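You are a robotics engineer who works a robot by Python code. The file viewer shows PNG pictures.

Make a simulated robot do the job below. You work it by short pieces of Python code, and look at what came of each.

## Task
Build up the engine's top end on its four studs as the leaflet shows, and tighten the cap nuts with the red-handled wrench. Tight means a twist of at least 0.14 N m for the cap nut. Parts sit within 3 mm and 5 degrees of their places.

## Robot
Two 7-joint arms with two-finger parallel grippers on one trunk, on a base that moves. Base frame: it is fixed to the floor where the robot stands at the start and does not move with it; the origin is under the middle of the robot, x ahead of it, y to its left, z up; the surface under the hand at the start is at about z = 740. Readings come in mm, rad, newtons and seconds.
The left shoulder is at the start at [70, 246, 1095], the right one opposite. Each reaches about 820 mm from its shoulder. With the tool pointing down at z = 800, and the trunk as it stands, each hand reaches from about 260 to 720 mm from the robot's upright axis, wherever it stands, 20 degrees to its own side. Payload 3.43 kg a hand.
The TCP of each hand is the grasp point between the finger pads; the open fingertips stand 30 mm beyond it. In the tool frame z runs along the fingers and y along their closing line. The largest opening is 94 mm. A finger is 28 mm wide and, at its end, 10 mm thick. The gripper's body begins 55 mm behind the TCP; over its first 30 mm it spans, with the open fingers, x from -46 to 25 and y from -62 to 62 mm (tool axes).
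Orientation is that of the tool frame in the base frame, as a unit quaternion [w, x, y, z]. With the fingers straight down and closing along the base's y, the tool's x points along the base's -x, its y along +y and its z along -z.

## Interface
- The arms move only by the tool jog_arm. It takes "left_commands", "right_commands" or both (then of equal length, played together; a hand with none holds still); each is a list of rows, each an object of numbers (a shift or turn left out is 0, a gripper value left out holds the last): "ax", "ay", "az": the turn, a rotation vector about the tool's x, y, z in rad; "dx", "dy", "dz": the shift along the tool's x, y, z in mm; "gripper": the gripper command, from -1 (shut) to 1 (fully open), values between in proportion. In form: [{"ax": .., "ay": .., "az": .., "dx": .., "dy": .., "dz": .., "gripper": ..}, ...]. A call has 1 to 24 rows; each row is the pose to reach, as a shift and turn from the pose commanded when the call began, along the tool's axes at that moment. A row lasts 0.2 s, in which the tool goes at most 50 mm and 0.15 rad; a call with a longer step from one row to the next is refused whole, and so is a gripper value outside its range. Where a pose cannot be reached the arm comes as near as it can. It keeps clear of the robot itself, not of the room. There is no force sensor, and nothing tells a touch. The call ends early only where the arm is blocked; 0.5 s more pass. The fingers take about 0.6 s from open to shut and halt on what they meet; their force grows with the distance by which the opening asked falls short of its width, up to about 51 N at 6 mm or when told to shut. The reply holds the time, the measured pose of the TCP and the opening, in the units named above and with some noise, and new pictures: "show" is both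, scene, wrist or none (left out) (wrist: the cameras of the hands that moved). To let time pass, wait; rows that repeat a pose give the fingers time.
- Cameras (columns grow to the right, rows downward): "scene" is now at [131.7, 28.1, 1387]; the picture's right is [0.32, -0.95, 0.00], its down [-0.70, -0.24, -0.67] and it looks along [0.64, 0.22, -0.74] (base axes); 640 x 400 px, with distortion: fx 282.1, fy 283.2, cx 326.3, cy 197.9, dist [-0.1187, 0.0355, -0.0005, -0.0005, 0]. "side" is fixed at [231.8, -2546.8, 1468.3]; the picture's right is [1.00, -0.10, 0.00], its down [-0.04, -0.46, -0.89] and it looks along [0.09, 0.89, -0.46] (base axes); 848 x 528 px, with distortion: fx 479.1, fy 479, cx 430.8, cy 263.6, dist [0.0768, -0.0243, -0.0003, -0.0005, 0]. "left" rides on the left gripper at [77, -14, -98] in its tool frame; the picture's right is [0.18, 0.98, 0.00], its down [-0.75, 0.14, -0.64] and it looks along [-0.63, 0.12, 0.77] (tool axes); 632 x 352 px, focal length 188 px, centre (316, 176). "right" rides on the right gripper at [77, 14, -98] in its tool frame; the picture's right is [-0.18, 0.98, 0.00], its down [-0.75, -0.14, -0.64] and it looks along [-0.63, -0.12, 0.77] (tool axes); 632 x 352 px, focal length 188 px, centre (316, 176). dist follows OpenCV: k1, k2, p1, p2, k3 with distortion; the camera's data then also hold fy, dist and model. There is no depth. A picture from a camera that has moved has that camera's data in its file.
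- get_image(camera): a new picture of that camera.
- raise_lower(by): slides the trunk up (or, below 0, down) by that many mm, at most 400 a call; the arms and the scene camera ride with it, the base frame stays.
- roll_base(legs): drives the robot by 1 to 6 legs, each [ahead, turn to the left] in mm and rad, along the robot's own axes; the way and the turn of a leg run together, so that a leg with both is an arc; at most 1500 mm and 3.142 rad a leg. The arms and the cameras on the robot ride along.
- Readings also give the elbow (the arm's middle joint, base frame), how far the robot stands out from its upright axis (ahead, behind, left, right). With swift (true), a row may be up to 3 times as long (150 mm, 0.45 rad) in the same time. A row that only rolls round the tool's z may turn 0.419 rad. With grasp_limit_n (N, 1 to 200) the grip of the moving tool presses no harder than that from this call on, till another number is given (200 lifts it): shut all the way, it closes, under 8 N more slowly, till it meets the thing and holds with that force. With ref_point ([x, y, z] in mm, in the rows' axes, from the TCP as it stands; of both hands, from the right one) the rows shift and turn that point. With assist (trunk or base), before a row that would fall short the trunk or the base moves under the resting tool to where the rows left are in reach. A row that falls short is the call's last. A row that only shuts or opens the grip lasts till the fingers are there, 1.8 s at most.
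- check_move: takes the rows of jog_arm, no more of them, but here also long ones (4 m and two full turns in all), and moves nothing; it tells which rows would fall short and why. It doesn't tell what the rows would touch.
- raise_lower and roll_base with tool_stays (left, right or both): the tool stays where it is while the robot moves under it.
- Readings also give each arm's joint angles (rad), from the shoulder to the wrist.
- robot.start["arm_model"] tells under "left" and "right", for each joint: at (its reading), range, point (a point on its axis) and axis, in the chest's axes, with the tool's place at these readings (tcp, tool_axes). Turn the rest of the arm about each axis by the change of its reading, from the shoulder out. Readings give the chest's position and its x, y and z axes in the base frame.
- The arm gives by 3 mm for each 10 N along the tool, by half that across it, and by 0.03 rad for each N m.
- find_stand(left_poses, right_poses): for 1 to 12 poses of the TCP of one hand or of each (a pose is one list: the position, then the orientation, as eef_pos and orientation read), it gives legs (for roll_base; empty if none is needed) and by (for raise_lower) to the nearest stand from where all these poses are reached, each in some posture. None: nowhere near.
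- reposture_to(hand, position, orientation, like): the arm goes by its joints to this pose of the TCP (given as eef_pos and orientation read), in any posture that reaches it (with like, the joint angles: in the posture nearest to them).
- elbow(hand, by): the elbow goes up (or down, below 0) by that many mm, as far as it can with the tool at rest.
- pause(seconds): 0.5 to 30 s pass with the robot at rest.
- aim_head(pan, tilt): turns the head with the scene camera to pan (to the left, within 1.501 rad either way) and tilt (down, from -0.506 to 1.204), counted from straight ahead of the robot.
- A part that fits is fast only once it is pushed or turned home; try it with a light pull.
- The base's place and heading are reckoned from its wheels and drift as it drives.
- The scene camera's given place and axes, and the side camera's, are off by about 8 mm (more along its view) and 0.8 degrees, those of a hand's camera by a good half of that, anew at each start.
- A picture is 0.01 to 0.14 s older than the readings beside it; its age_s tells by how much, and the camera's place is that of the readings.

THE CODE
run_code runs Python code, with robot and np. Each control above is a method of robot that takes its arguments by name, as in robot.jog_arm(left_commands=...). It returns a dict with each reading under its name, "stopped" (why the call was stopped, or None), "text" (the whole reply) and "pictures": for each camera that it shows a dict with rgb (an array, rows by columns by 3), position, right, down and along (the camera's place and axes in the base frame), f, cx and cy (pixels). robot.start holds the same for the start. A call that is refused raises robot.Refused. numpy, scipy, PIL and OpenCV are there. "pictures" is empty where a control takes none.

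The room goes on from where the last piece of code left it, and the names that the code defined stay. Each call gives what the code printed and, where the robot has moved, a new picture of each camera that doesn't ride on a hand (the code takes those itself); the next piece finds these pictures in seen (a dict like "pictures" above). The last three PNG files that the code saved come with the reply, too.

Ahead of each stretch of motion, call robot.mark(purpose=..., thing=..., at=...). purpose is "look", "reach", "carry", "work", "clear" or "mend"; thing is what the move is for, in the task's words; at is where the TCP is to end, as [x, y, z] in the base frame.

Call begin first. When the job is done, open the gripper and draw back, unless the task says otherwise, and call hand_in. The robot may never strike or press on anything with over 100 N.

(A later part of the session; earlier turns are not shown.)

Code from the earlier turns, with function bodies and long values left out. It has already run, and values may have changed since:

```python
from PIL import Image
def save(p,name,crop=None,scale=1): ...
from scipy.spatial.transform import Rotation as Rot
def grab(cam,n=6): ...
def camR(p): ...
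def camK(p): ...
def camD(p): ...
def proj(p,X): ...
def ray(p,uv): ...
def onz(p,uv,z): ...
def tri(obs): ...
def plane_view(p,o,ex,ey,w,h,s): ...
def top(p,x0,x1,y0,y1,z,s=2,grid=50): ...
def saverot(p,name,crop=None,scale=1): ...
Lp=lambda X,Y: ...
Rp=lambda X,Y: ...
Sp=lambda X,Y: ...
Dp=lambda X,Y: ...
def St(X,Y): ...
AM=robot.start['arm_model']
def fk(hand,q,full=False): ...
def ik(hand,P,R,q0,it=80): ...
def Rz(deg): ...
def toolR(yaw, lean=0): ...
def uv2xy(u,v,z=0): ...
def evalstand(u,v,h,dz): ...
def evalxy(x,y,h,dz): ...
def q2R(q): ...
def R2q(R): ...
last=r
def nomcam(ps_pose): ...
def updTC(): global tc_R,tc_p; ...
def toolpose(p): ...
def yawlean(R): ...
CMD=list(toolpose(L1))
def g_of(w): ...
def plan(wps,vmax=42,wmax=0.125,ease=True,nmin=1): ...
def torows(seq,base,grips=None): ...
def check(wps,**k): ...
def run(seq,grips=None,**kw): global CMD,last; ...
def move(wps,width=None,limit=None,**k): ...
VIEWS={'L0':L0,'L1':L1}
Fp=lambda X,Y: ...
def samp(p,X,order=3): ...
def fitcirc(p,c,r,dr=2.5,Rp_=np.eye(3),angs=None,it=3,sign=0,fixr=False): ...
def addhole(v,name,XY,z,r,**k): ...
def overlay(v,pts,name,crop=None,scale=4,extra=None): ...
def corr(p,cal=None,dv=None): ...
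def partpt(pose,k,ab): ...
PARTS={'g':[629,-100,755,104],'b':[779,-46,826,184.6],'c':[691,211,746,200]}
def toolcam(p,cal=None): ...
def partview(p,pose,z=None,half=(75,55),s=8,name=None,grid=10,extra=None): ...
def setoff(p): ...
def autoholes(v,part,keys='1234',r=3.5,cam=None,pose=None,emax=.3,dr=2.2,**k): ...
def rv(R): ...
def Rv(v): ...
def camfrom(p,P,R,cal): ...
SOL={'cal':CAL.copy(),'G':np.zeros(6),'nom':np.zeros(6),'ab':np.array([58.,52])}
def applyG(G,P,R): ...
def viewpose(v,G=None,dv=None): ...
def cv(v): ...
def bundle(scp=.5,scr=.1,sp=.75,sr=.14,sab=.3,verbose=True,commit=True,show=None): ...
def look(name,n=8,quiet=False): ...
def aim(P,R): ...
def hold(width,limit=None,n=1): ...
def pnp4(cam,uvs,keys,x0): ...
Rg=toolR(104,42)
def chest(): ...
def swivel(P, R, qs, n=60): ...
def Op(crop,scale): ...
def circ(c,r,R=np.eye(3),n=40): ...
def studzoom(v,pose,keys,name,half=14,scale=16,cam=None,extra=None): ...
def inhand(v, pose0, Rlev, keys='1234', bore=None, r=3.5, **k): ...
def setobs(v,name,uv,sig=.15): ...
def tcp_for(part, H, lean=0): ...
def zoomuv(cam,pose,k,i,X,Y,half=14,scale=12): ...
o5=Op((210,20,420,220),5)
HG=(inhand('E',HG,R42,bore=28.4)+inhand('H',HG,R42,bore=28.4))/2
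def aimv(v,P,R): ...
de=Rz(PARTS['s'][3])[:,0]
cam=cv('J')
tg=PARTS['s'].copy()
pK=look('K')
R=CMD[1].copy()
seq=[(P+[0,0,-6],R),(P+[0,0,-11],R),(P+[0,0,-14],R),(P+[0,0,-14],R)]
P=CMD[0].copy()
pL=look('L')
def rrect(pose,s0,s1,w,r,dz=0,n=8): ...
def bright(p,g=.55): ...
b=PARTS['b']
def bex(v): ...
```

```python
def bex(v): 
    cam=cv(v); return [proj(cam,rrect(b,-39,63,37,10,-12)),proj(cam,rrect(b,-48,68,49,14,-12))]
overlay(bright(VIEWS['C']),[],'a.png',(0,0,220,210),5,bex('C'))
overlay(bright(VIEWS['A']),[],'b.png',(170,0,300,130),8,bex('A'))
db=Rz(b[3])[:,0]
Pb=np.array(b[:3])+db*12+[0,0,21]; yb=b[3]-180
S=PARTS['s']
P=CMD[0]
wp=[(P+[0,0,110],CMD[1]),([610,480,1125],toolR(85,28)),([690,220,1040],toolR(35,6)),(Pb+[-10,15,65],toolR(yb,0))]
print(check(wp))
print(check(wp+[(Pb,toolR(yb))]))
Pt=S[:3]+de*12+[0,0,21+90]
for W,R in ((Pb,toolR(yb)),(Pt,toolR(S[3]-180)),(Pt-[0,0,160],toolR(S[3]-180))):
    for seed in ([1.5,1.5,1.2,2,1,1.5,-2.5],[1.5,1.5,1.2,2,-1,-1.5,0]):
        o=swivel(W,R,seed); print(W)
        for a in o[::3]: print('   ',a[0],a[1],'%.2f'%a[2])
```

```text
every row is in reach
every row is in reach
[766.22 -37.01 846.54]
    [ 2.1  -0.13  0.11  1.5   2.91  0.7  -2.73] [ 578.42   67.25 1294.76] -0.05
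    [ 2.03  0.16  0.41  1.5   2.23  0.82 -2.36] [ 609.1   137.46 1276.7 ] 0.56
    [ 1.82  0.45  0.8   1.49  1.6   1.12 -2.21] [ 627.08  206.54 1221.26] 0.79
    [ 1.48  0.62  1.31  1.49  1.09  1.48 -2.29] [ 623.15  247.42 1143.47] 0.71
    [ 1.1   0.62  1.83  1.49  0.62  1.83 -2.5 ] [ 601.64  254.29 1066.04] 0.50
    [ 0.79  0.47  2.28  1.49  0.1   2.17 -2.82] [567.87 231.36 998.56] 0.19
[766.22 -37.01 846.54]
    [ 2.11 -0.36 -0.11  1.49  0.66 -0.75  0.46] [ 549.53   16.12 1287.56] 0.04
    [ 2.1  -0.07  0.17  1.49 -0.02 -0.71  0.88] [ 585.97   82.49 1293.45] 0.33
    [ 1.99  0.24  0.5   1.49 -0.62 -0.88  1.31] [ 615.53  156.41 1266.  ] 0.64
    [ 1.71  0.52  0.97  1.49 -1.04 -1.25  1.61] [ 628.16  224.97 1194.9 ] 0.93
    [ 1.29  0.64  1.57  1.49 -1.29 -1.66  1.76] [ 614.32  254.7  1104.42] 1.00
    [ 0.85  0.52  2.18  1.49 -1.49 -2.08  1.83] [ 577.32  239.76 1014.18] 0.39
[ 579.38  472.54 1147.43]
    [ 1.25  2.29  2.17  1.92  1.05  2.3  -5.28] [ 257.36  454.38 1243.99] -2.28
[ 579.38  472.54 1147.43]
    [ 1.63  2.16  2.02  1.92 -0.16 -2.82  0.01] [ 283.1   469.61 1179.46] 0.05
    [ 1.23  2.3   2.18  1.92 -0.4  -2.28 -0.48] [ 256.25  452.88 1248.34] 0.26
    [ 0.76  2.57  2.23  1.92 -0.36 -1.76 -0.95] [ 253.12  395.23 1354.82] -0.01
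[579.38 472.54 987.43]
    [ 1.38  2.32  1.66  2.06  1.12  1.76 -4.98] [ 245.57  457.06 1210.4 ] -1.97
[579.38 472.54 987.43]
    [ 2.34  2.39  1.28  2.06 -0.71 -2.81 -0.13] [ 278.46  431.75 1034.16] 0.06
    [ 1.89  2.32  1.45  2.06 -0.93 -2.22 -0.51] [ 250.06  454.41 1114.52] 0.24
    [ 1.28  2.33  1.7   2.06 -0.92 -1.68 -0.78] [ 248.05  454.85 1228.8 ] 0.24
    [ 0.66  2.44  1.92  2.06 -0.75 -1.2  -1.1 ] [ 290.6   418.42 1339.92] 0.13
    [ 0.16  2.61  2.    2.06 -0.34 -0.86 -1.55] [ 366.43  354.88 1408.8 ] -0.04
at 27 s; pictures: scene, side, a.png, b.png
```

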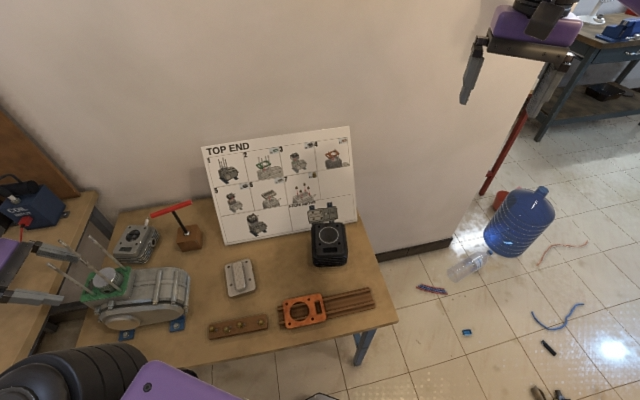

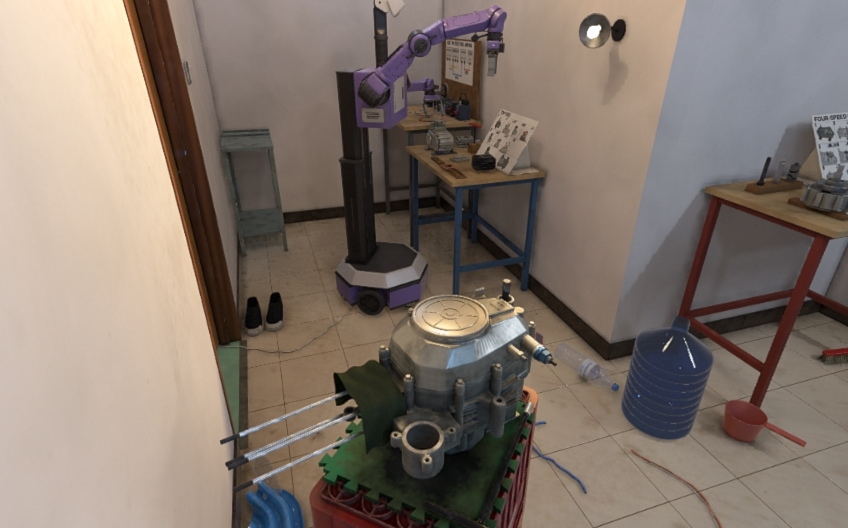

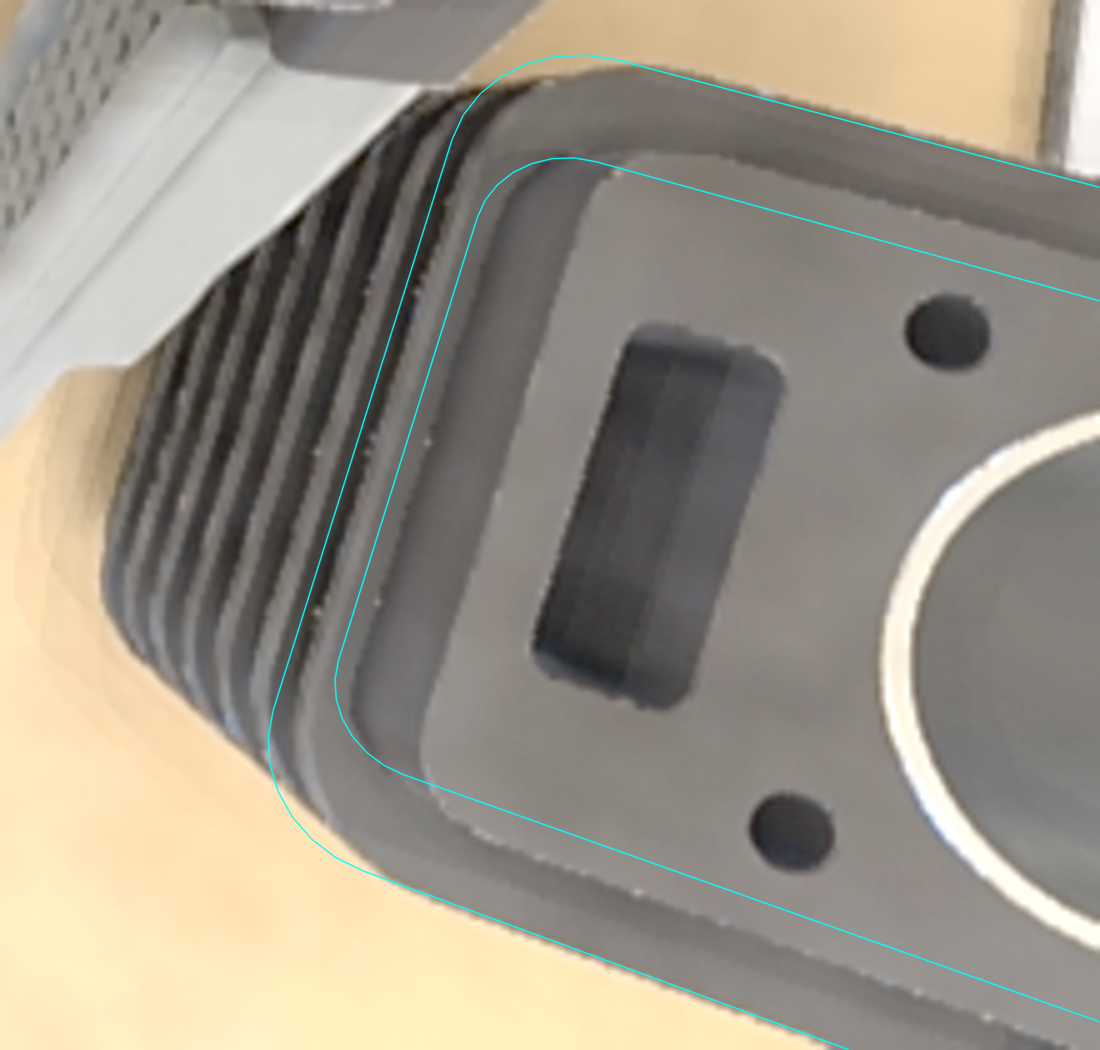

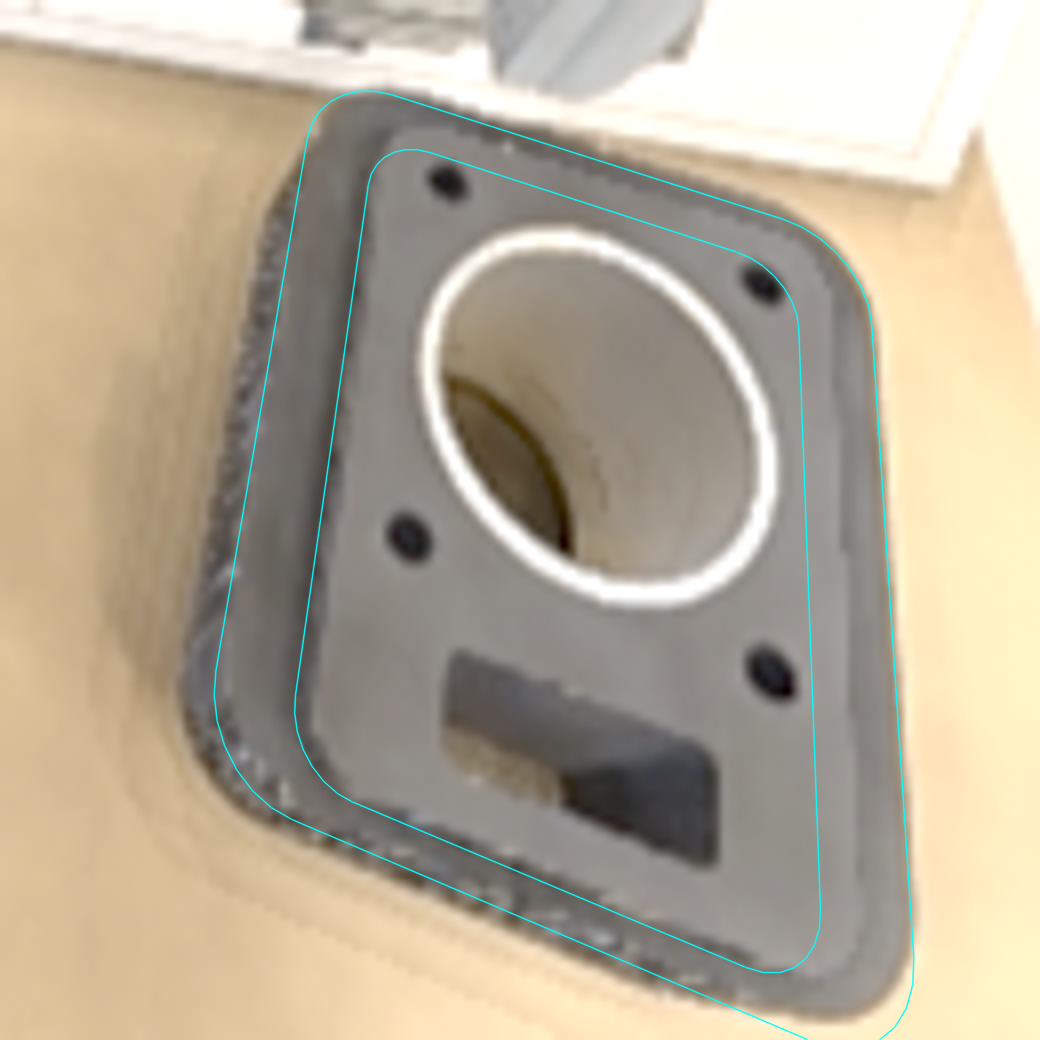

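```python
RG=np.array(AM['left']['range'])
def simpath(seq,q,start=None,W=np.ones(7),k0=0.0,sub=2):
    C,Rc=chest(); q=np.array(q,float); prev=start or tuple(CMD); outp=[]; mid=RG.mean(1); half=(RG[:,1]-RG[:,0])/2
    for P,R in seq:
        for j in range(1,sub+1):
            f=j/sub; Pt=Rc.T@(prev[0]+(P-prev[0])*f-C); Rt=Rc.T@prev[1]@Rot.from_rotvec(f*Rot.from_matrix(prev[1].T@R).as_rotvec()).as_matrix()
            for it in range(2):
                p,r_,pts,ax=fk('left',q,True); e=np.r_[(Pt-p)/300,Rot.from_matrix(Rt@r_.T).as_rotvec()]
                J=np.vstack([np.cross(ax,p-pts).T/300,ax.T]); Ji=(J*W).T@np.linalg.inv((J*W)@J.T+1e-4*np.eye(6))
                m=np.minimum(q-RG[:,0],RG[:,1]-q); g=-np.sign(q-mid)*np.clip(.35-m,0,None)*k0
                q=np.clip(q+Ji@e+(np.eye(7)-Ji@J)@g,RG[:,0],RG[:,1])
        prev=(P,R); p,r_,pts,ax=fk('left',q,True); outp.append((q.copy(),C+pts@Rc.T,np.linalg.norm(p-Pt)))
    return outp
def planfrom(start,wps,**k):
    global CMD
    sv=CMD; CMD=list(start); s_=plan(wps,**k); CMD=sv; return s_
tests=[('A','B',[]),('B','C',[]),('C','D',[]),('E','F',[(VIEWS['E']['cmd'][0]+[0,0,70],VIEWS['E']['cmd'][1]),([625,20,1010],Rg)]),('F','G',[]),('G','H',[]),('J','K',[])]
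for k0 in (0,.5):
  for a,b_,mid in tests:
    st=VIEWS[a]['cmd']; o=simpath(planfrom(st,mid+[VIEWS[b_]['cmd']]),VIEWS[a]['q'],st,k0=k0); print(k0,a,b_,o[-1][0],np.array(VIEWS[b_]['q']),o[-1][1][3])
```

```text
0 A B [ 2.39 -0.22  0.05  1.96  1.03 -0.69  0.95] [ 2.37 -0.18  0.07  1.95  0.94 -0.66  1.  ] [ 527.55   59.59 1359.41]
0 B C [1.59 0.94 0.84 2.18 0.46 0.49 0.65] [1.59 0.93 0.84 2.17 0.46 0.48 0.66] [ 586.56  339.29 1158.51]
0 C D [1.36 0.97 0.96 2.1  0.23 0.41 0.76] [1.37 0.95 0.95 2.09 0.25 0.41 0.76] [ 575.66  346.75 1118.42]
0 E F [ 2.59  2.09  1.04  2.27  1.32  1.92 -1.22] [ 2.52  2.07  1.09  2.27  1.36  1.87 -1.21] [ 369.25  451.41 1062.14]
0 F G [ 1.69  1.88  1.78  1.02  1.01  2.65 -2.76] [ 1.7   1.87  1.78  1.02  1.01  2.65 -2.76] [ 366.39  474.26 1173.01]
0 G H [ 1.86  2.24  1.7   1.51  1.07  2.62 -2.59] [ 1.78  2.24  1.71  1.51  1.19  2.52 -2.53] [ 268.55  463.42 1133.87]
0 J K [ 2.03  2.33  1.26  1.47  1.2   2.19 -2.54] [ 2.03  2.33  1.26  1.48  1.21  2.19 -2.53] [ 260.07  449.86 1086.4 ]
0.5 A B [ 2.37 -0.06  0.14  1.96  0.7  -0.58  1.13] [ 2.37 -0.18  0.07  1.95  0.94 -0.66  1.  ] [ 547.28   98.96 1360.77]
0.5 B C [1.62 0.92 0.81 2.18 0.44 0.47 0.7 ] [1.59 0.93 0.84 2.17 0.46 0.48 0.66] [ 588.87  335.98 1163.15]
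0.5 C D [1.36 0.97 0.96 2.1  0.23 0.41 0.76] [1.37 0.95 0.95 2.09 0.25 0.41 0.76] [ 575.66  346.75 1118.42]
0.5 E F [ 2.53  2.08  1.08  2.27  1.36  1.88 -1.21] [ 2.52  2.07  1.09  2.27  1.36  1.87 -1.21] [ 365.5   454.91 1069.9 ]
0.5 F G [ 1.63  1.89  1.81  1.02  1.08  2.61 -2.74] [ 1.7   1.87  1.78  1.02  1.01  2.65 -2.76] [ 364.78  474.38 1177.95]
0.5 G H [ 1.76  2.25  1.72  1.51  1.2   2.52 -2.54] [ 1.78  2.24  1.71  1.51  1.19  2.52 -2.53] [ 263.22  463.69 1148.16]
0.5 J K [ 2.01  2.32  1.26  1.47  1.23  2.17 -2.53] [ 2.03  2.33  1.26  1.48  1.21  2.19 -2.53] [ 259.38  451.15 1091.09]
at 27 s; pictures: none, as the robot has not moved
```

```python
def segdist(a,b,X):
    t=np.clip((X-a)@(b-a)/((b-a)@(b-a)),0,1); return np.linalg.norm(a+np.outer(t,b-a)-X,axis=1).min()
def preview(wps,start=None,q=None,every=4,**k):
    start=start or tuple(CMD); q=last['left_joint angles'] if q is None else q
    seq=planfrom(start,wps,**k); o=simpath(seq,q,start,k0=.25)
    X=np.array([partpt(PARTS['s'],kk,[58,52])-[0,0,h] for kk in '1234' for h in (0,40,80,120)])
    cl=[min(segdist(p[i],p[i+1],X) for i in (2,3,4)) for _,p,_ in o]; mg=[np.min(np.minimum(a-RG[:,0],RG[:,1]-a)) for a,_,_ in o]
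    print('rows',len(seq),'min arm-axis to studs %.0f'%min(cl),'min margin %.2f'%min(mg),'max err %.1f'%max(e for _,_,e in o),'max dq %.2f'%np.abs(np.diff([a for a,_,_ in o],axis=0)).max())
    for i in list(range(every-1,len(o)-1,every))+[len(o)-1]: print('   ',i,seq[i][0].round(),o[i][0],o[i][1][3].round(),'%.0f'%cl[i])
    return seq[-1],o[-1][0]
S=PARTS['s']; de=Rz(S[3])[:,0]; le=Rz(S[3])[:,1]
PM=S[:3]+de*12+[0,0,97]; RM=toolR(S[3])
wM=[(CMD[0]+[0,0,105],CMD[1]),aimv('J',PM,RM)]
e1,q1=preview(wM)
Rb=toolR(b[3])
wB=[([700,230,1110],toolR(135)),([760,10,990],toolR(175)),(Pb+[0,0,60],Rb)]
e2,q2=preview(wB,e1,q1)
e3,q3=preview([(Pb,Rb),(Pb+[0,0,100],Rb),([740,100,1100],toolR(165)),(PM+[40,-100,25],toolR(115)),(PM+[0,0,22],RM),(PM-[0,0,150],RM)],e2,q2)
```

```text
rows 10 min arm-axis to studs 184 min margin 0.30 max err 0.0 max dq 0.13
    3 [ 562.  540. 1078.] [ 1.69  2.24  1.71  1.45  1.14  2.48 -2.62] [ 265.  465. 1159.] 232
    7 [ 572.  498. 1130.] [ 1.54  2.24  1.99  1.8   0.88  2.5  -2.37] [ 261.  464. 1191.] 257
    9 [ 578.  473. 1135.] [ 1.49  2.22  2.05  1.94  0.78  2.51 -2.26] [ 267.  465. 1201.] 259
rows 16 min arm-axis to studs 143 min margin 0.29 max err 0.0 max dq 0.23
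    3 [ 653.  340. 1126.] [ 1.6   1.85  1.98  2.05  0.74  2.56 -1.53] [ 374.  473. 1185.] 211
    7 [ 713.  192. 1101.] [ 1.6   1.39  1.88  2.    0.81  2.4  -0.65] [ 499.  428. 1186.] 163
    11 [ 754.   43. 1020.] [1.38 0.92 1.9  1.79 0.71 2.21 0.14] [ 591.  330. 1146.] 149
    15 [766. -37. 907.] [1.15 0.63 1.91 1.56 0.56 2.02 0.57] [ 607.  258. 1081.] 180
rows 30 min arm-axis to studs 134 min margin 0.01 max err 0.0 max dq 0.28
    3 [766. -37. 894.] [1.13 0.63 1.91 1.55 0.56 1.99 0.57] [ 605.  257. 1076.] 179
    7 [ 760.   -0. 1024.] [1.4  0.77 1.9  1.69 0.67 2.24 0.32] [ 610.  291. 1144.] 179
    11 [ 738.  109. 1104.] [ 1.61  1.11  1.87  1.86  0.77  2.4  -0.13] [ 561.  374. 1189.] 161
    15 [ 691.  221. 1139.] [ 1.81  1.47  1.78  2.02  0.75  2.58 -0.83] [ 476.  441. 1194.] 179
    19 [ 632.  345. 1158.] [ 1.58  1.87  2.1   2.06  0.61  2.79 -1.73] [ 366.  474. 1189.] 227
    23 [ 580.  472. 1156.] [ 1.38  2.23  2.15  1.91  0.85  2.51 -2.25] [ 269.  463. 1220.] 279
    27 [ 579.  473. 1055.] [ 1.64  2.28  1.75  2.03  0.83  2.25 -2.08] [ 253.  462. 1169.] 197
    29 [579. 473. 983.] [ 1.74  2.32  1.5   2.06  0.8   2.06 -1.98] [ 245.  457. 1142.] 134
at 27 s; pictures: none, as the robot has not moved
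```

```python
robot.mark(purpose='reach',thing='cylinder barrel',at=Pb.tolist())
move(wM,width=86)
pM=look('M')
saverot(pM,'a.png',None,2.2)
studzoom('M',S,'1234','b.png',half=14,scale=12)
```

```text
M t 29.6 TCP [ 580.26  473.47 1133.77] yaw/lean/roll [103.62   0.22   0.03] | meas-cmd [ 2.45  0.42 -0.8 ] [-0.1  -0.24  0.09] | read-cam [ 1.94 -1.27  1.53] w 85.9
   q [1.485, 2.218, 2.047, 1.939, 0.794, 2.501, -2.244] elbow [268.1, 467.0, 1201.2] chest [201.4, -29.1, 1174.3] base [202.7, -30.2, -0.3]
at 30 s; pictures: scene, side, a.png, b.png
```

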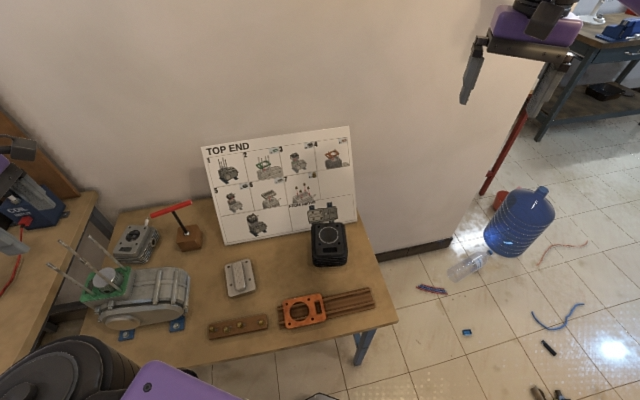

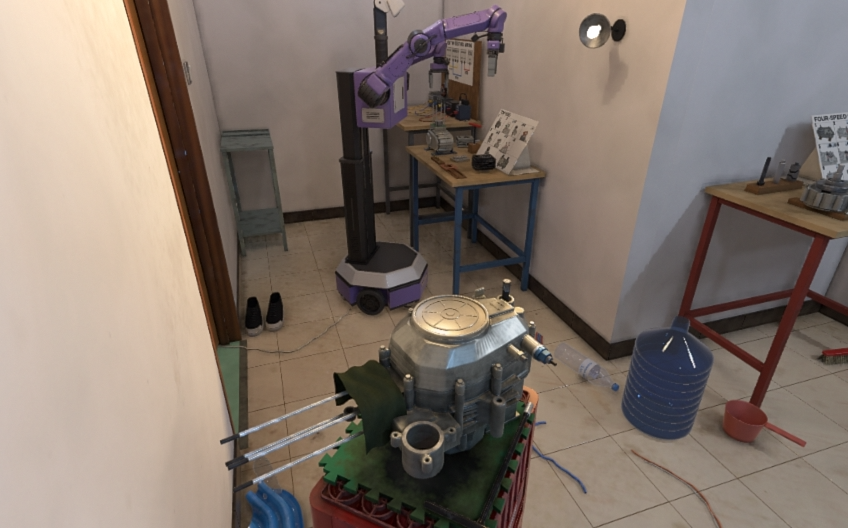

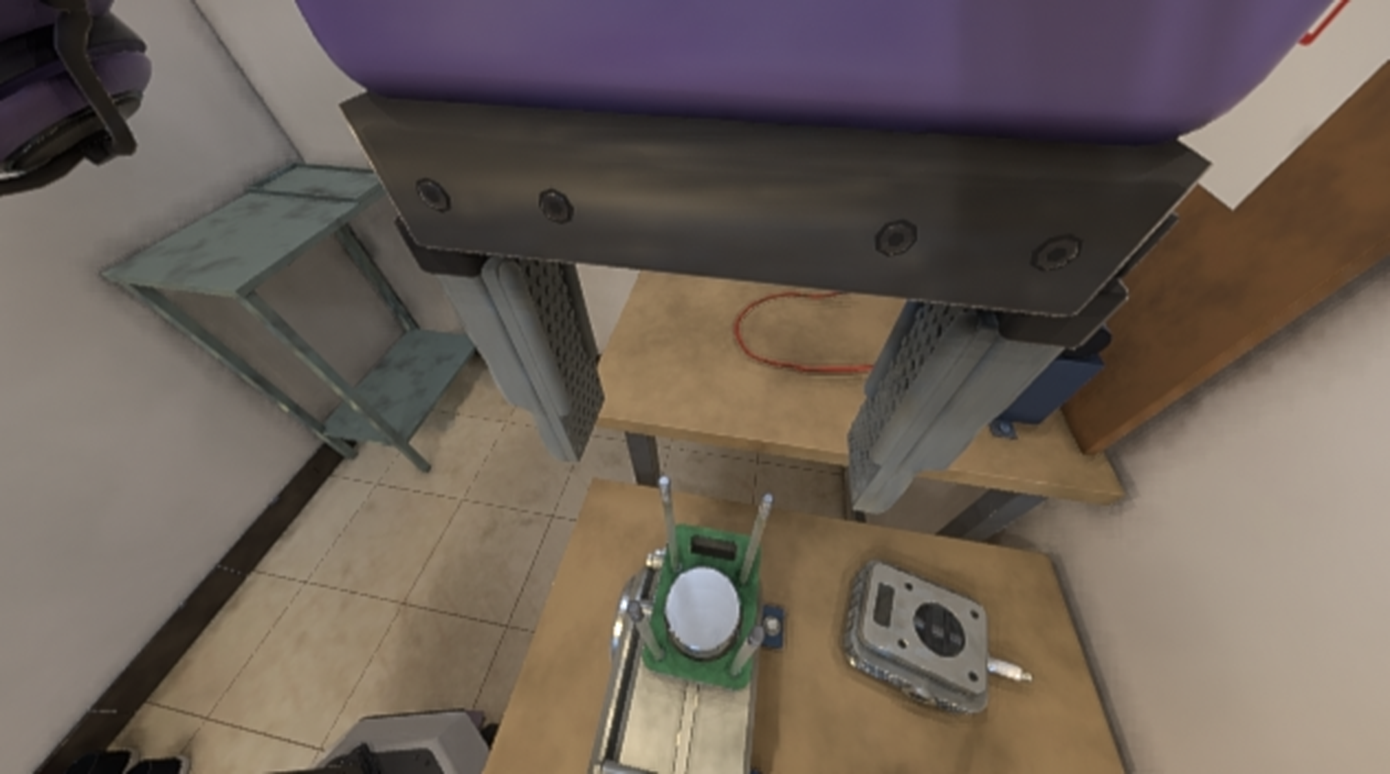

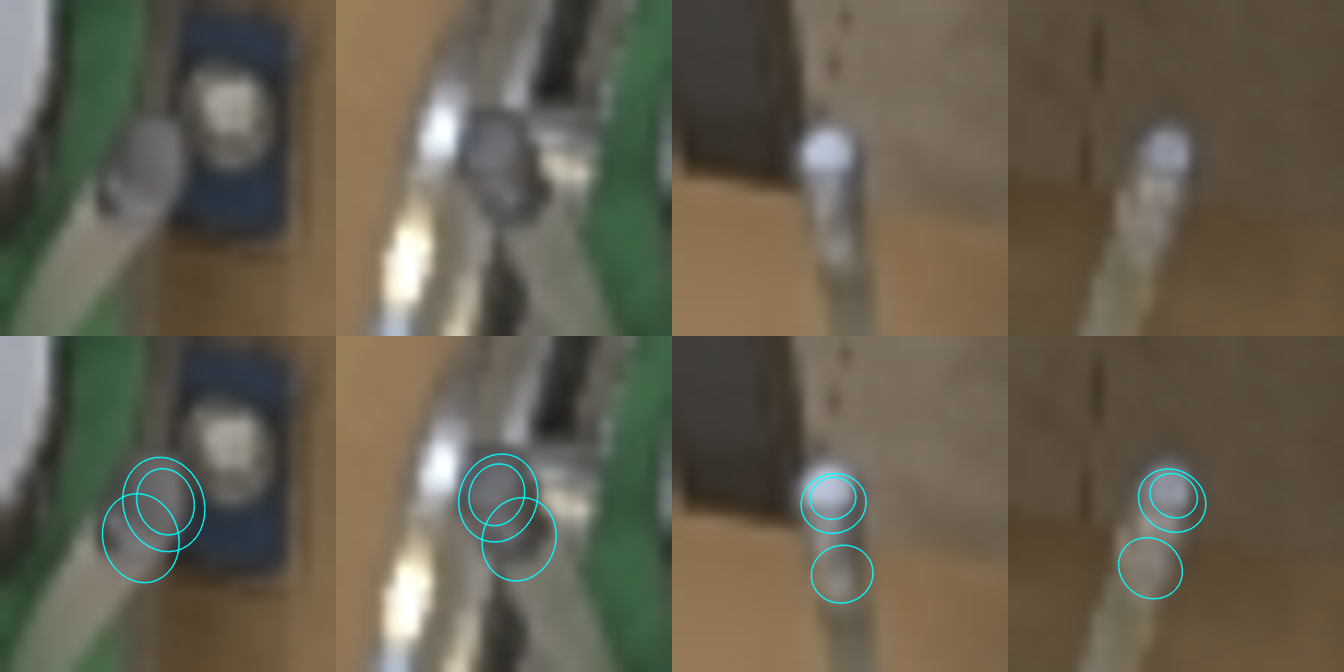

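```python
cam=cv('M')
for i,(k,X,Y,sg) in enumerate([('1',156,157,.35),('2',495,149,.3),('3',828,152,.15),('4',1167,152,.15)]):
    u=zoomuv(cam,S,k,i,X,Y,14,12); c,r_,e=fitcirc(cam,onz(cam,[u],1036.4)[0],2.2,dr=.9,sign=-1); u2=proj(cam,c)[0]; print(k,c,r_,e,u2-u); setobs('M','s'+k,u2 if k in '34' else u,sg)
PARTS['h'],f=pnp4(cam,[Fp(972,614),Fp(974,677),Fp(904,644),Fp(909,586)],'1234',[775,550,797,180]); print(PARTS['h'],f)
autoholes('M','h',sign=1); autoholes('L1','h',sign=1,dr=3); autoholes('L','h','3',sign=1,dr=3)
s=bundle(scp=.7,show=['M','L1','J','L'])
move([aim(*w) for w in wB],width=86)
pN=look('N')
saverot(pN,'a.png',None,2.2)
```

```text
1 [ 613.76  439.29 1036.4 ] 2.2273407858526393 0.3893244633301624 [-0.1   0.13]
2 [ 563.42  427.09 1036.4 ] 1.7050394594548561 0.3582935365302958 [0.11 0.11]
3 [ 549.14  483.56 1036.4 ] 2.1942889022344487 0.1574316035466481 [0.17 0.03]
4 [ 599.93  495.86 1036.4 ] 1.9682546686050573 0.11604598521046565 [-0.02  0.14]
[777.59 557.75 792.85 180.37] [-0.8   0.11  0.18  0.53  0.41 -0.2   0.18 -0.49]
M h1 [807.27 583.35 792.85] r 3.32 e 0.27 
M h2 [806.61 530.81 792.85] r 3.39 e 0.21 
M h3 [748.04 531.24 792.85] r 3.32 e 0.23 
M h4 [749.07 583.98 792.85] r 3.18 e 0.12 
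L1 h1 [806.95 583.6  792.85] r 3.34 e 0.25 
L1 h2 [806.56 530.88 792.85] r 3.29 e 0.27 
L1 h3 [748.22 531.08 792.85] r 3.26 e 0.26 
L1 h4 [748.4  583.7  792.85] r 3.25 e 0.35 REJ
L h3 [751.66 529.12 792.85] r 3.55 e 0.14 
cost 75.1 n 264 cal [-3.28  8.6   6.58 -0.2   0.23 -0.22  0.16] +- [0.61 0.64 0.85 0.08 0.09 0.07 0.26] 
 G [ 1.73 -0.35 -0.32  0.05 -0.06 -0.01] nom [-0.31 -0.05  0.97 -0.04  0.05 -0.02] ab [57.99 52.04]
  b [778.05 -35.81 825.91 184.65] +- [0.48 0.44 0.88 0.13]
  c [692.36 214.3  752.03 200.42] +- [0.51 0.45 0.99 0.15]
  g [ 622.58 -100.61  757.33  103.84] +- [0.54 0.41 0.85 0.11]
  h [776.87 555.63 796.3  179.62] +- [0.78 0.65 1.12 0.18]
  s [ 581.97  461.1  1037.01  103.82] +- [0.57 0.45 0.75 0.11]
  L1 [-1.02  0.43  0.56 -0.05 -0.   -0.  ] px/sig [0.2 0.3 0.4 0.7 1.  0.4 0.4 0.8 0.3 0.8] rd [-0.1  0.6 -0.2] cam [-0.9  0.1  0.9]
  J [ 0.08  0.18 -0.74  0.08 -0.14  0.28] px/sig [0.6 0.  0.4 0.7 0.6 0.3] rd [ 0.1 -0.3 -0.3] cam [ 0.  -0.  -0.5]
  L [-1.21 -0.11 -0.06  0.03  0.03  0.09] px/sig [0.1] rd [-0.3  0.7  0.3] cam [-0.5 -0.6 -0.3]
  M [ 0.84  0.07 -0.02 -0.15 -0.05  0.1 ] px/sig [1.  1.6 1.2 0.3 0.3 0.2 0.9 0.9] rd [ 2.  -0.4  0.8] cam [-0.2  0.6  0.4]
N t 33.4 TCP [762.44 -37.11 904.74] yaw/lean/roll [-175.5    -0.03   -0.29] | meas-cmd [-2.04 -0.44 -2.21] [ 0.34 -0.   -0.14] | read-cam [ 2.86 -1.89  1.76] w 85.9
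   q [1.187, 0.634, 1.859, 1.557, 0.609, 1.986, 0.597] elbow [607.3, 258.2, 1088.1] chest [201.3, -28.8, 1174.3] base [202.7, -30.2, -0.3]
at 33 s; pictures: scene, side, a.png
```

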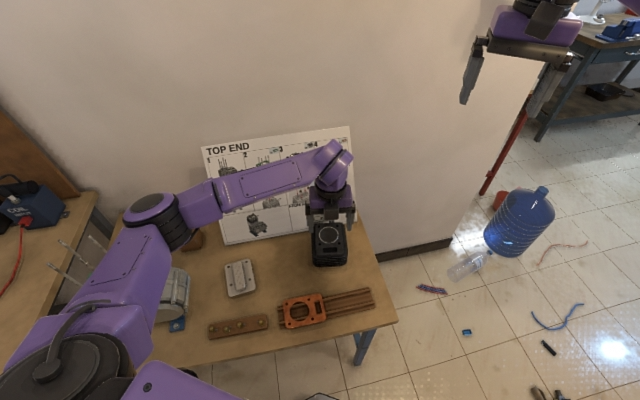

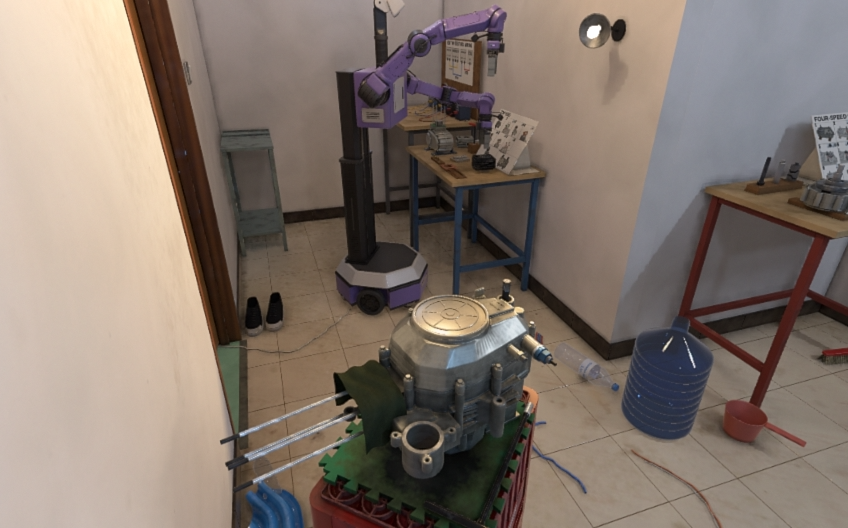

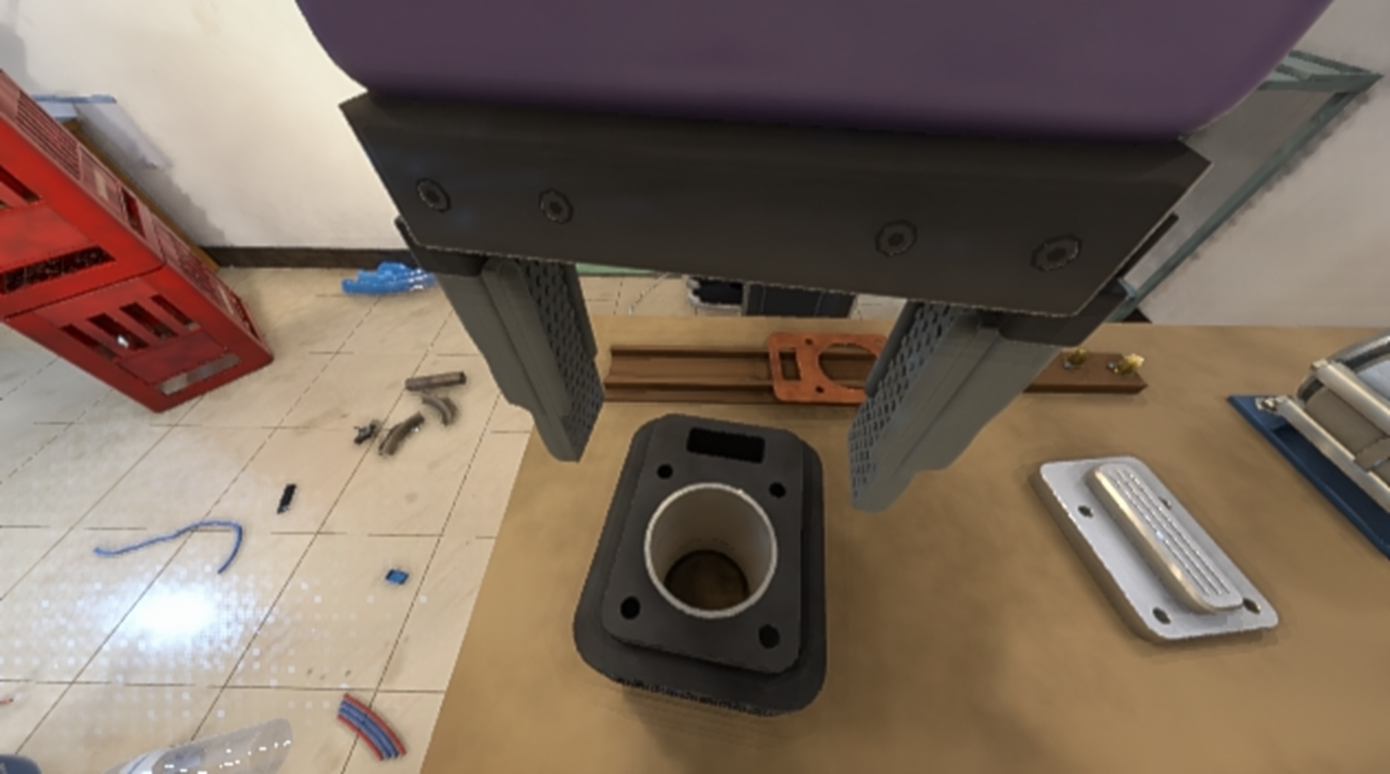

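```python
autoholes('N','b',sign=1); autoholes('N','c','23',sign=1,dr=3)
s=bundle(scp=.7,show=['N'])
b=PARTS['b']; db=Rz(b[3])[:,0]; Pb=np.array(b[:3])+db*12+[0,0,21.8]; Rb=toolR(b[3])
move([aimv('N',Pb,Rb)],vmax=16,width=84)
pO=look('O')
autoholes('O','b',sign=1)
HB=inhand('O',[-12,0,-21.8,0],toolR(0),sign=1)
saverot(pO,'a.png',(160,0,470,220),4.4)
```

```text
N b1 [807.62  -6.28 825.91] r 3.74 e 0.12 
N b2 [811.92 -58.16 825.91] r 3.73 e 0.10 
N b3 [753.98 -62.78 825.91] r 3.64 e 0.06 
N b4 [749.67 -11.04 825.91] r 3.59 e 0.12 
N c2 [730.42 202.24 752.03] r 3.68 e 0.22 
N c3 [675.9  181.95 752.03] r 3.57 e 0.31 REJ
cost 87.5 n 286 cal [-4.23  8.17  6.86 -0.3   0.15 -0.25  0.21] +- [0.45 0.41 0.68 0.07 0.08 0.06 0.26] 
 G [ 1.56 -0.47 -0.29  0.07 -0.05 -0.02] nom [-0.54 -0.14  1.02 -0.05  0.07 -0.01] ab [57.99 52.  ]
  b [778.27 -35.54 825.2  184.71] +- [0.34 0.33 0.65 0.1 ]
  c [692.18 214.4  752.43 200.44] +- [0.38 0.37 0.74 0.15]
  g [ 622.78 -100.38  756.79  103.83] +- [0.39 0.35 0.68 0.11]
  h [776.48 555.61 796.23 179.67] +- [0.67 0.59 1.01 0.18]
  s [ 582.09  461.47 1036.67  103.82] +- [0.38 0.41 0.62 0.11]
  N [-1.63 -1.1  -0.39  0.07  0.04 -0.01] px/sig [0.2 0.6 0.8 0.5 0.3] rd [ 0.9 -0.8  0.4] cam [-1.3  0.5 -0.3]
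O t 34.8 TCP [765.9  -33.25 845.58] yaw/lean/roll [-175.56    0.01   -0.27] | meas-cmd [-0.49  1.76 -2.25] [ 0.41 -0.   -0.3 ] | read-cam [ 0.9  -2.75  1.92] w 84.2
   q [1.087, 0.611, 1.847, 1.491, 0.595, 1.85, 0.627] elbow [602.4, 251.7, 1066.2] chest [201.4, -28.9, 1174.3] base [202.7, -30.2, -0.3]
O b1 [806.37  -7.33 825.2 ] r 3.85 e 0.08 
O b2 [810.8  -59.29 825.2 ] r 3.85 e 0.07 
O b3 [752.84 -64.15 825.2 ] r 3.64 e 0.07 
O b4 [748.48 -12.3  825.2 ] r 3.70 e 0.12 
   1 [-40.68 -24.83 -21.92] r 3.85 e 0.08
   2 [-40.82  27.19 -21.92] r 3.83 e 0.07
   3 [ 17.21  27.28 -21.92] r 3.63 e 0.07
   4 [ 17.34 -24.64 -21.92] r 3.69 e 0.13
O in hand [-11.75   1.25 -21.92   0.15] res [ 0.01  0.   -0.02  0.02  0.06 -0.01 -0.04 -0.02]
at 35 s; pictures: scene, side, a.png
```

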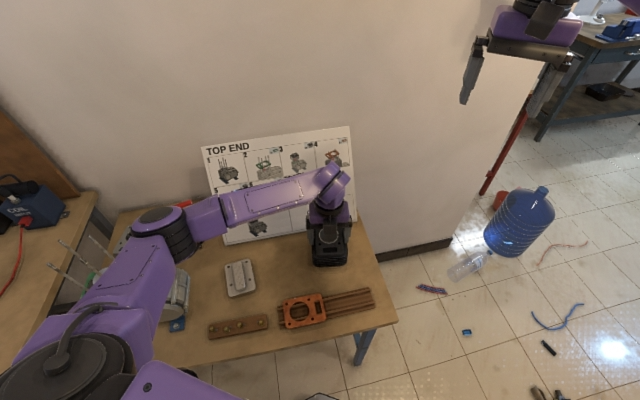

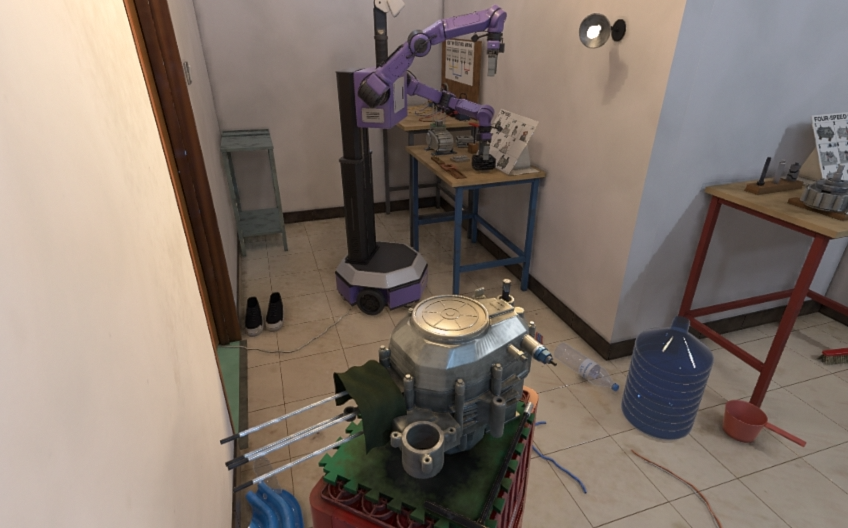

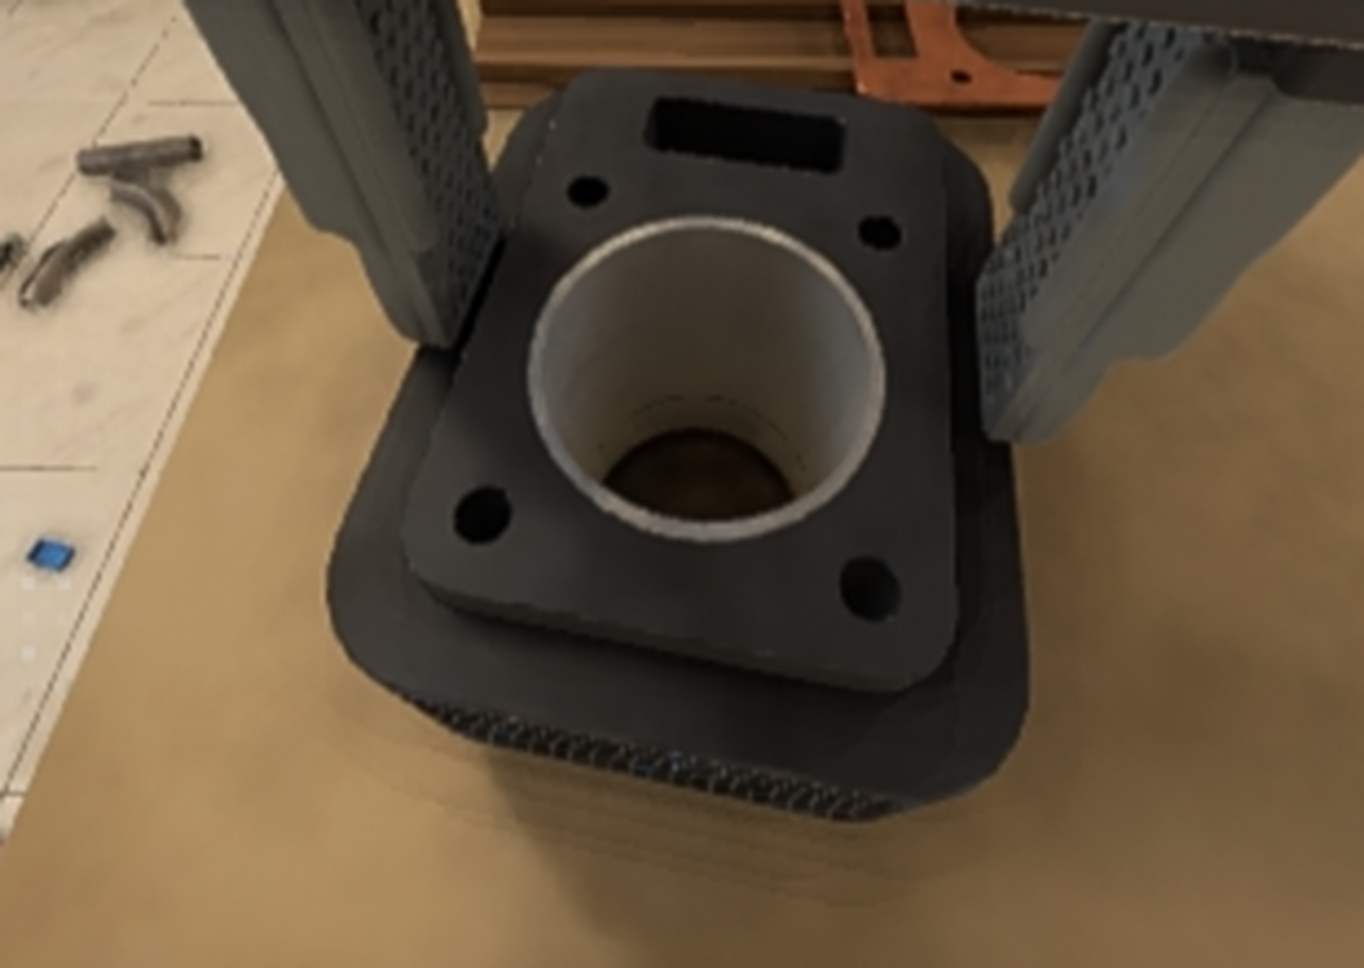

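```python
P=CMD[0]+CMD[1][:,1]*1.2+[0,0,-.6]; R=CMD[1].copy()
run([(P,R),(P,R)],[None,-1],grasp_limit_n=200); print(last['left_width'])
pP=look('P'); HB=inhand('P',HB,toolR(0),sign=1)
robot.mark(purpose='carry',thing='cylinder barrel',at=(PM-[0,0,150]).tolist())
move([(P+[0,0,45],R)],vmax=14)
pQ=look('Q'); HB2=inhand('Q',HB,toolR(0),sign=1)
saverot(pQ,'a.png',(160,0,470,220),4.4)
```

```text
73.6
P t 36.0 TCP [765.15 -35.16 845.25] yaw/lean/roll [-175.47    0.13   -0.16] | meas-cmd [-1.34  1.05 -1.99] [ 0.31 -0.13 -0.2 ] | read-cam [ 1.75 -0.94  1.25] w 73.6
   q [1.087, 0.609, 1.847, 1.487, 0.597, 1.848, 0.628] elbow [600.9, 256.5, 1063.8] chest [201.3, -28.9, 1174.3] base [202.7, -30.2, -0.3]
   1 [-40.52 -25.76 -21.77] r 3.87 e 0.11
   2 [-40.73  26.26 -21.77] r 3.85 e 0.07
   3 [ 17.38  26.33 -21.77] r 3.66 e 0.08
   4 [ 17.36 -25.68 -21.77] r 3.63 e 0.14
P in hand [-11.62   0.29 -21.77   0.11] res [-0.   -0.11 -0.06  0.09  0.04 -0.04  0.04  0.08]
Q t 37.8 TCP [768.26 -36.37 890.13] yaw/lean/roll [-175.44   -0.05   -0.02] | meas-cmd [ 1.77 -0.16 -2.1 ] [ 0.15  0.05 -0.18] | read-cam [-0.06 -0.53  1.87] w 0.2
   q [1.161, 0.628, 1.864, 1.536, 0.604, 1.955, 0.595] elbow [608.6, 257.2, 1079.1] chest [201.7, -28.8, 1173.8] base [202.7, -30.2, -0.3]
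   1 [-39.83 -26.95 -20.99] r 4.12 e 0.65
   2 [-39.96  27.44 -20.99] r 3.46 e 0.48
   3 [ 20.02  28.98 -20.99] r 5.02 e 0.47
   4 [ 18.6  -26.07 -20.99] r 4.06 e 0.65
Traceback (most recent call last):
  File "code26", line 29, in inhand
    pose,f=pnp4(cam,uv,ks,pose)
           ~~~~^^^^^^^^^^^^^^^^
  File "code22", line 5, in pnp4
    s=least_squares(lambda x:(proj(cam,[partpt(x,k,[58,52]) for k in keys])-np.array(uvs)).ravel(),x0); return s.x,s.fun
  File "code22", line 5, in <lambda>
    s=least_squares(lambda x:(proj(cam,[partpt(x,k,[58,52]) for k in keys])-np.array(uvs)).ravel(),x0); return s.x,s.fun
                              ~~~~^^^^^^^^^^^^^^^^^^^^^^^^^^^^^^^^^^^^^^^^^
  File "code2", line 15, in proj
    X=np.atleast_2d(np.array(X,float)); c=(X-np.array(p['position']))@camR(p).T
                                           ~^~~~~~~~~~~~~~~~~~~~~~~~
ValueError: operands could not be broadcast together with shapes (1,0) (3,)
at 38 s; pictures: scene, side
```

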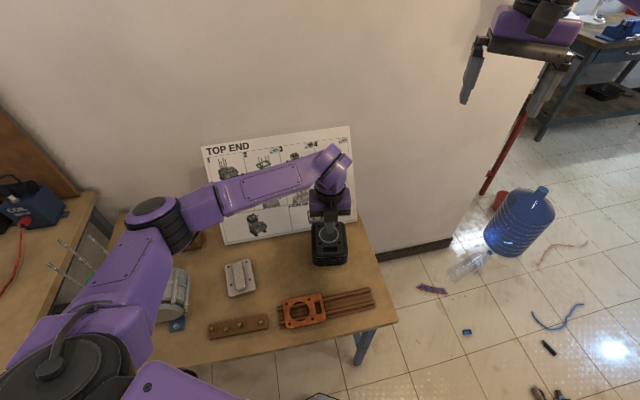

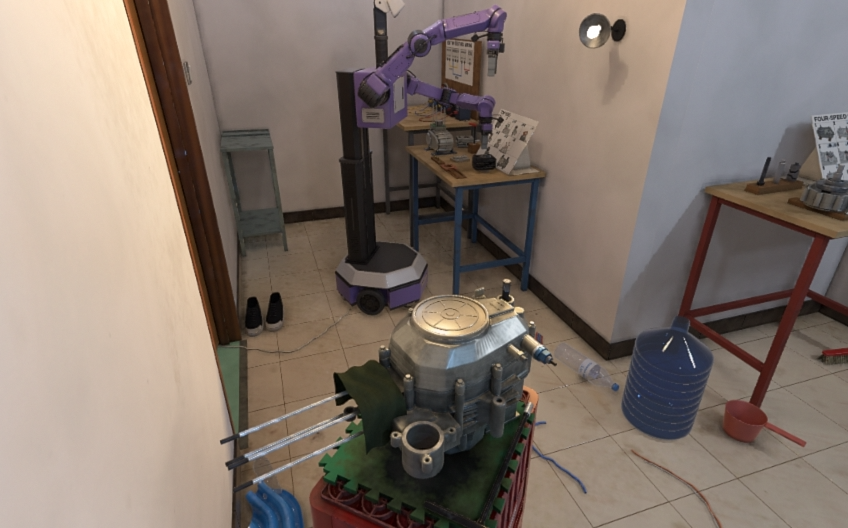

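```python
saverot(pQ,'a.png',(160,0,470,220),4.4)
tcam=camfrom(pP,np.zeros(3),np.eye(3),SOL['cal'])
ex=[]
for s_ in (-1,1):
    y=s_*36.8
    ex.append(proj(tcam,[[14,y,0],[14,y,30],[-14,y,30],[-14,y,0]])); ex.append(proj(tcam,[[14,y,21.8],[-14,y,21.8]])); ex.append(proj(tcam,[[14,y,30],[14,y+s_*10,30]]))
im1=overlay(bright(pP),[],None,(335,120,405,200),9); im2=overlay(bright(pP),[],None,(215,100,285,180),9)
im3=overlay(bright(pP),[],None,(335,120,405,200),9,ex); im4=overlay(bright(pP),[],None,(215,100,285,180),9,ex)
Image.fromarray(np.vstack([np.hstack([im1,im2]),np.hstack([im3,im4])])).save('b.png')
for k in '1234': print(fitcirc(cv('Q'),partpt(PARTS['b'],k,[58,52]),3.7,dr=3,sign=1),partpt(PARTS['b'],k,[58,52]))
```

```text
(array([807.39,  -7.09, 825.2 ]), np.float64(3.8101728853115313), np.float64(0.09684384834981526)) [805.04  -7.24 825.2 ]
(array([811.62, -58.75, 825.2 ]), np.float64(3.7187868735738694), np.float64(0.07900945004531769)) [809.31 -59.07 825.2 ]
(array([754.11, -63.35, 825.2 ]), np.float64(3.6067590977497845), np.float64(0.1241761258894901)) [751.5  -63.83 825.2 ]
(array([749.75, -11.64, 825.2 ]), np.float64(3.65722852974971), np.float64(0.10809221201966242)) [747.23 -12.01 825.2 ]
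at 38 s; pictures: a.png, b.png
```

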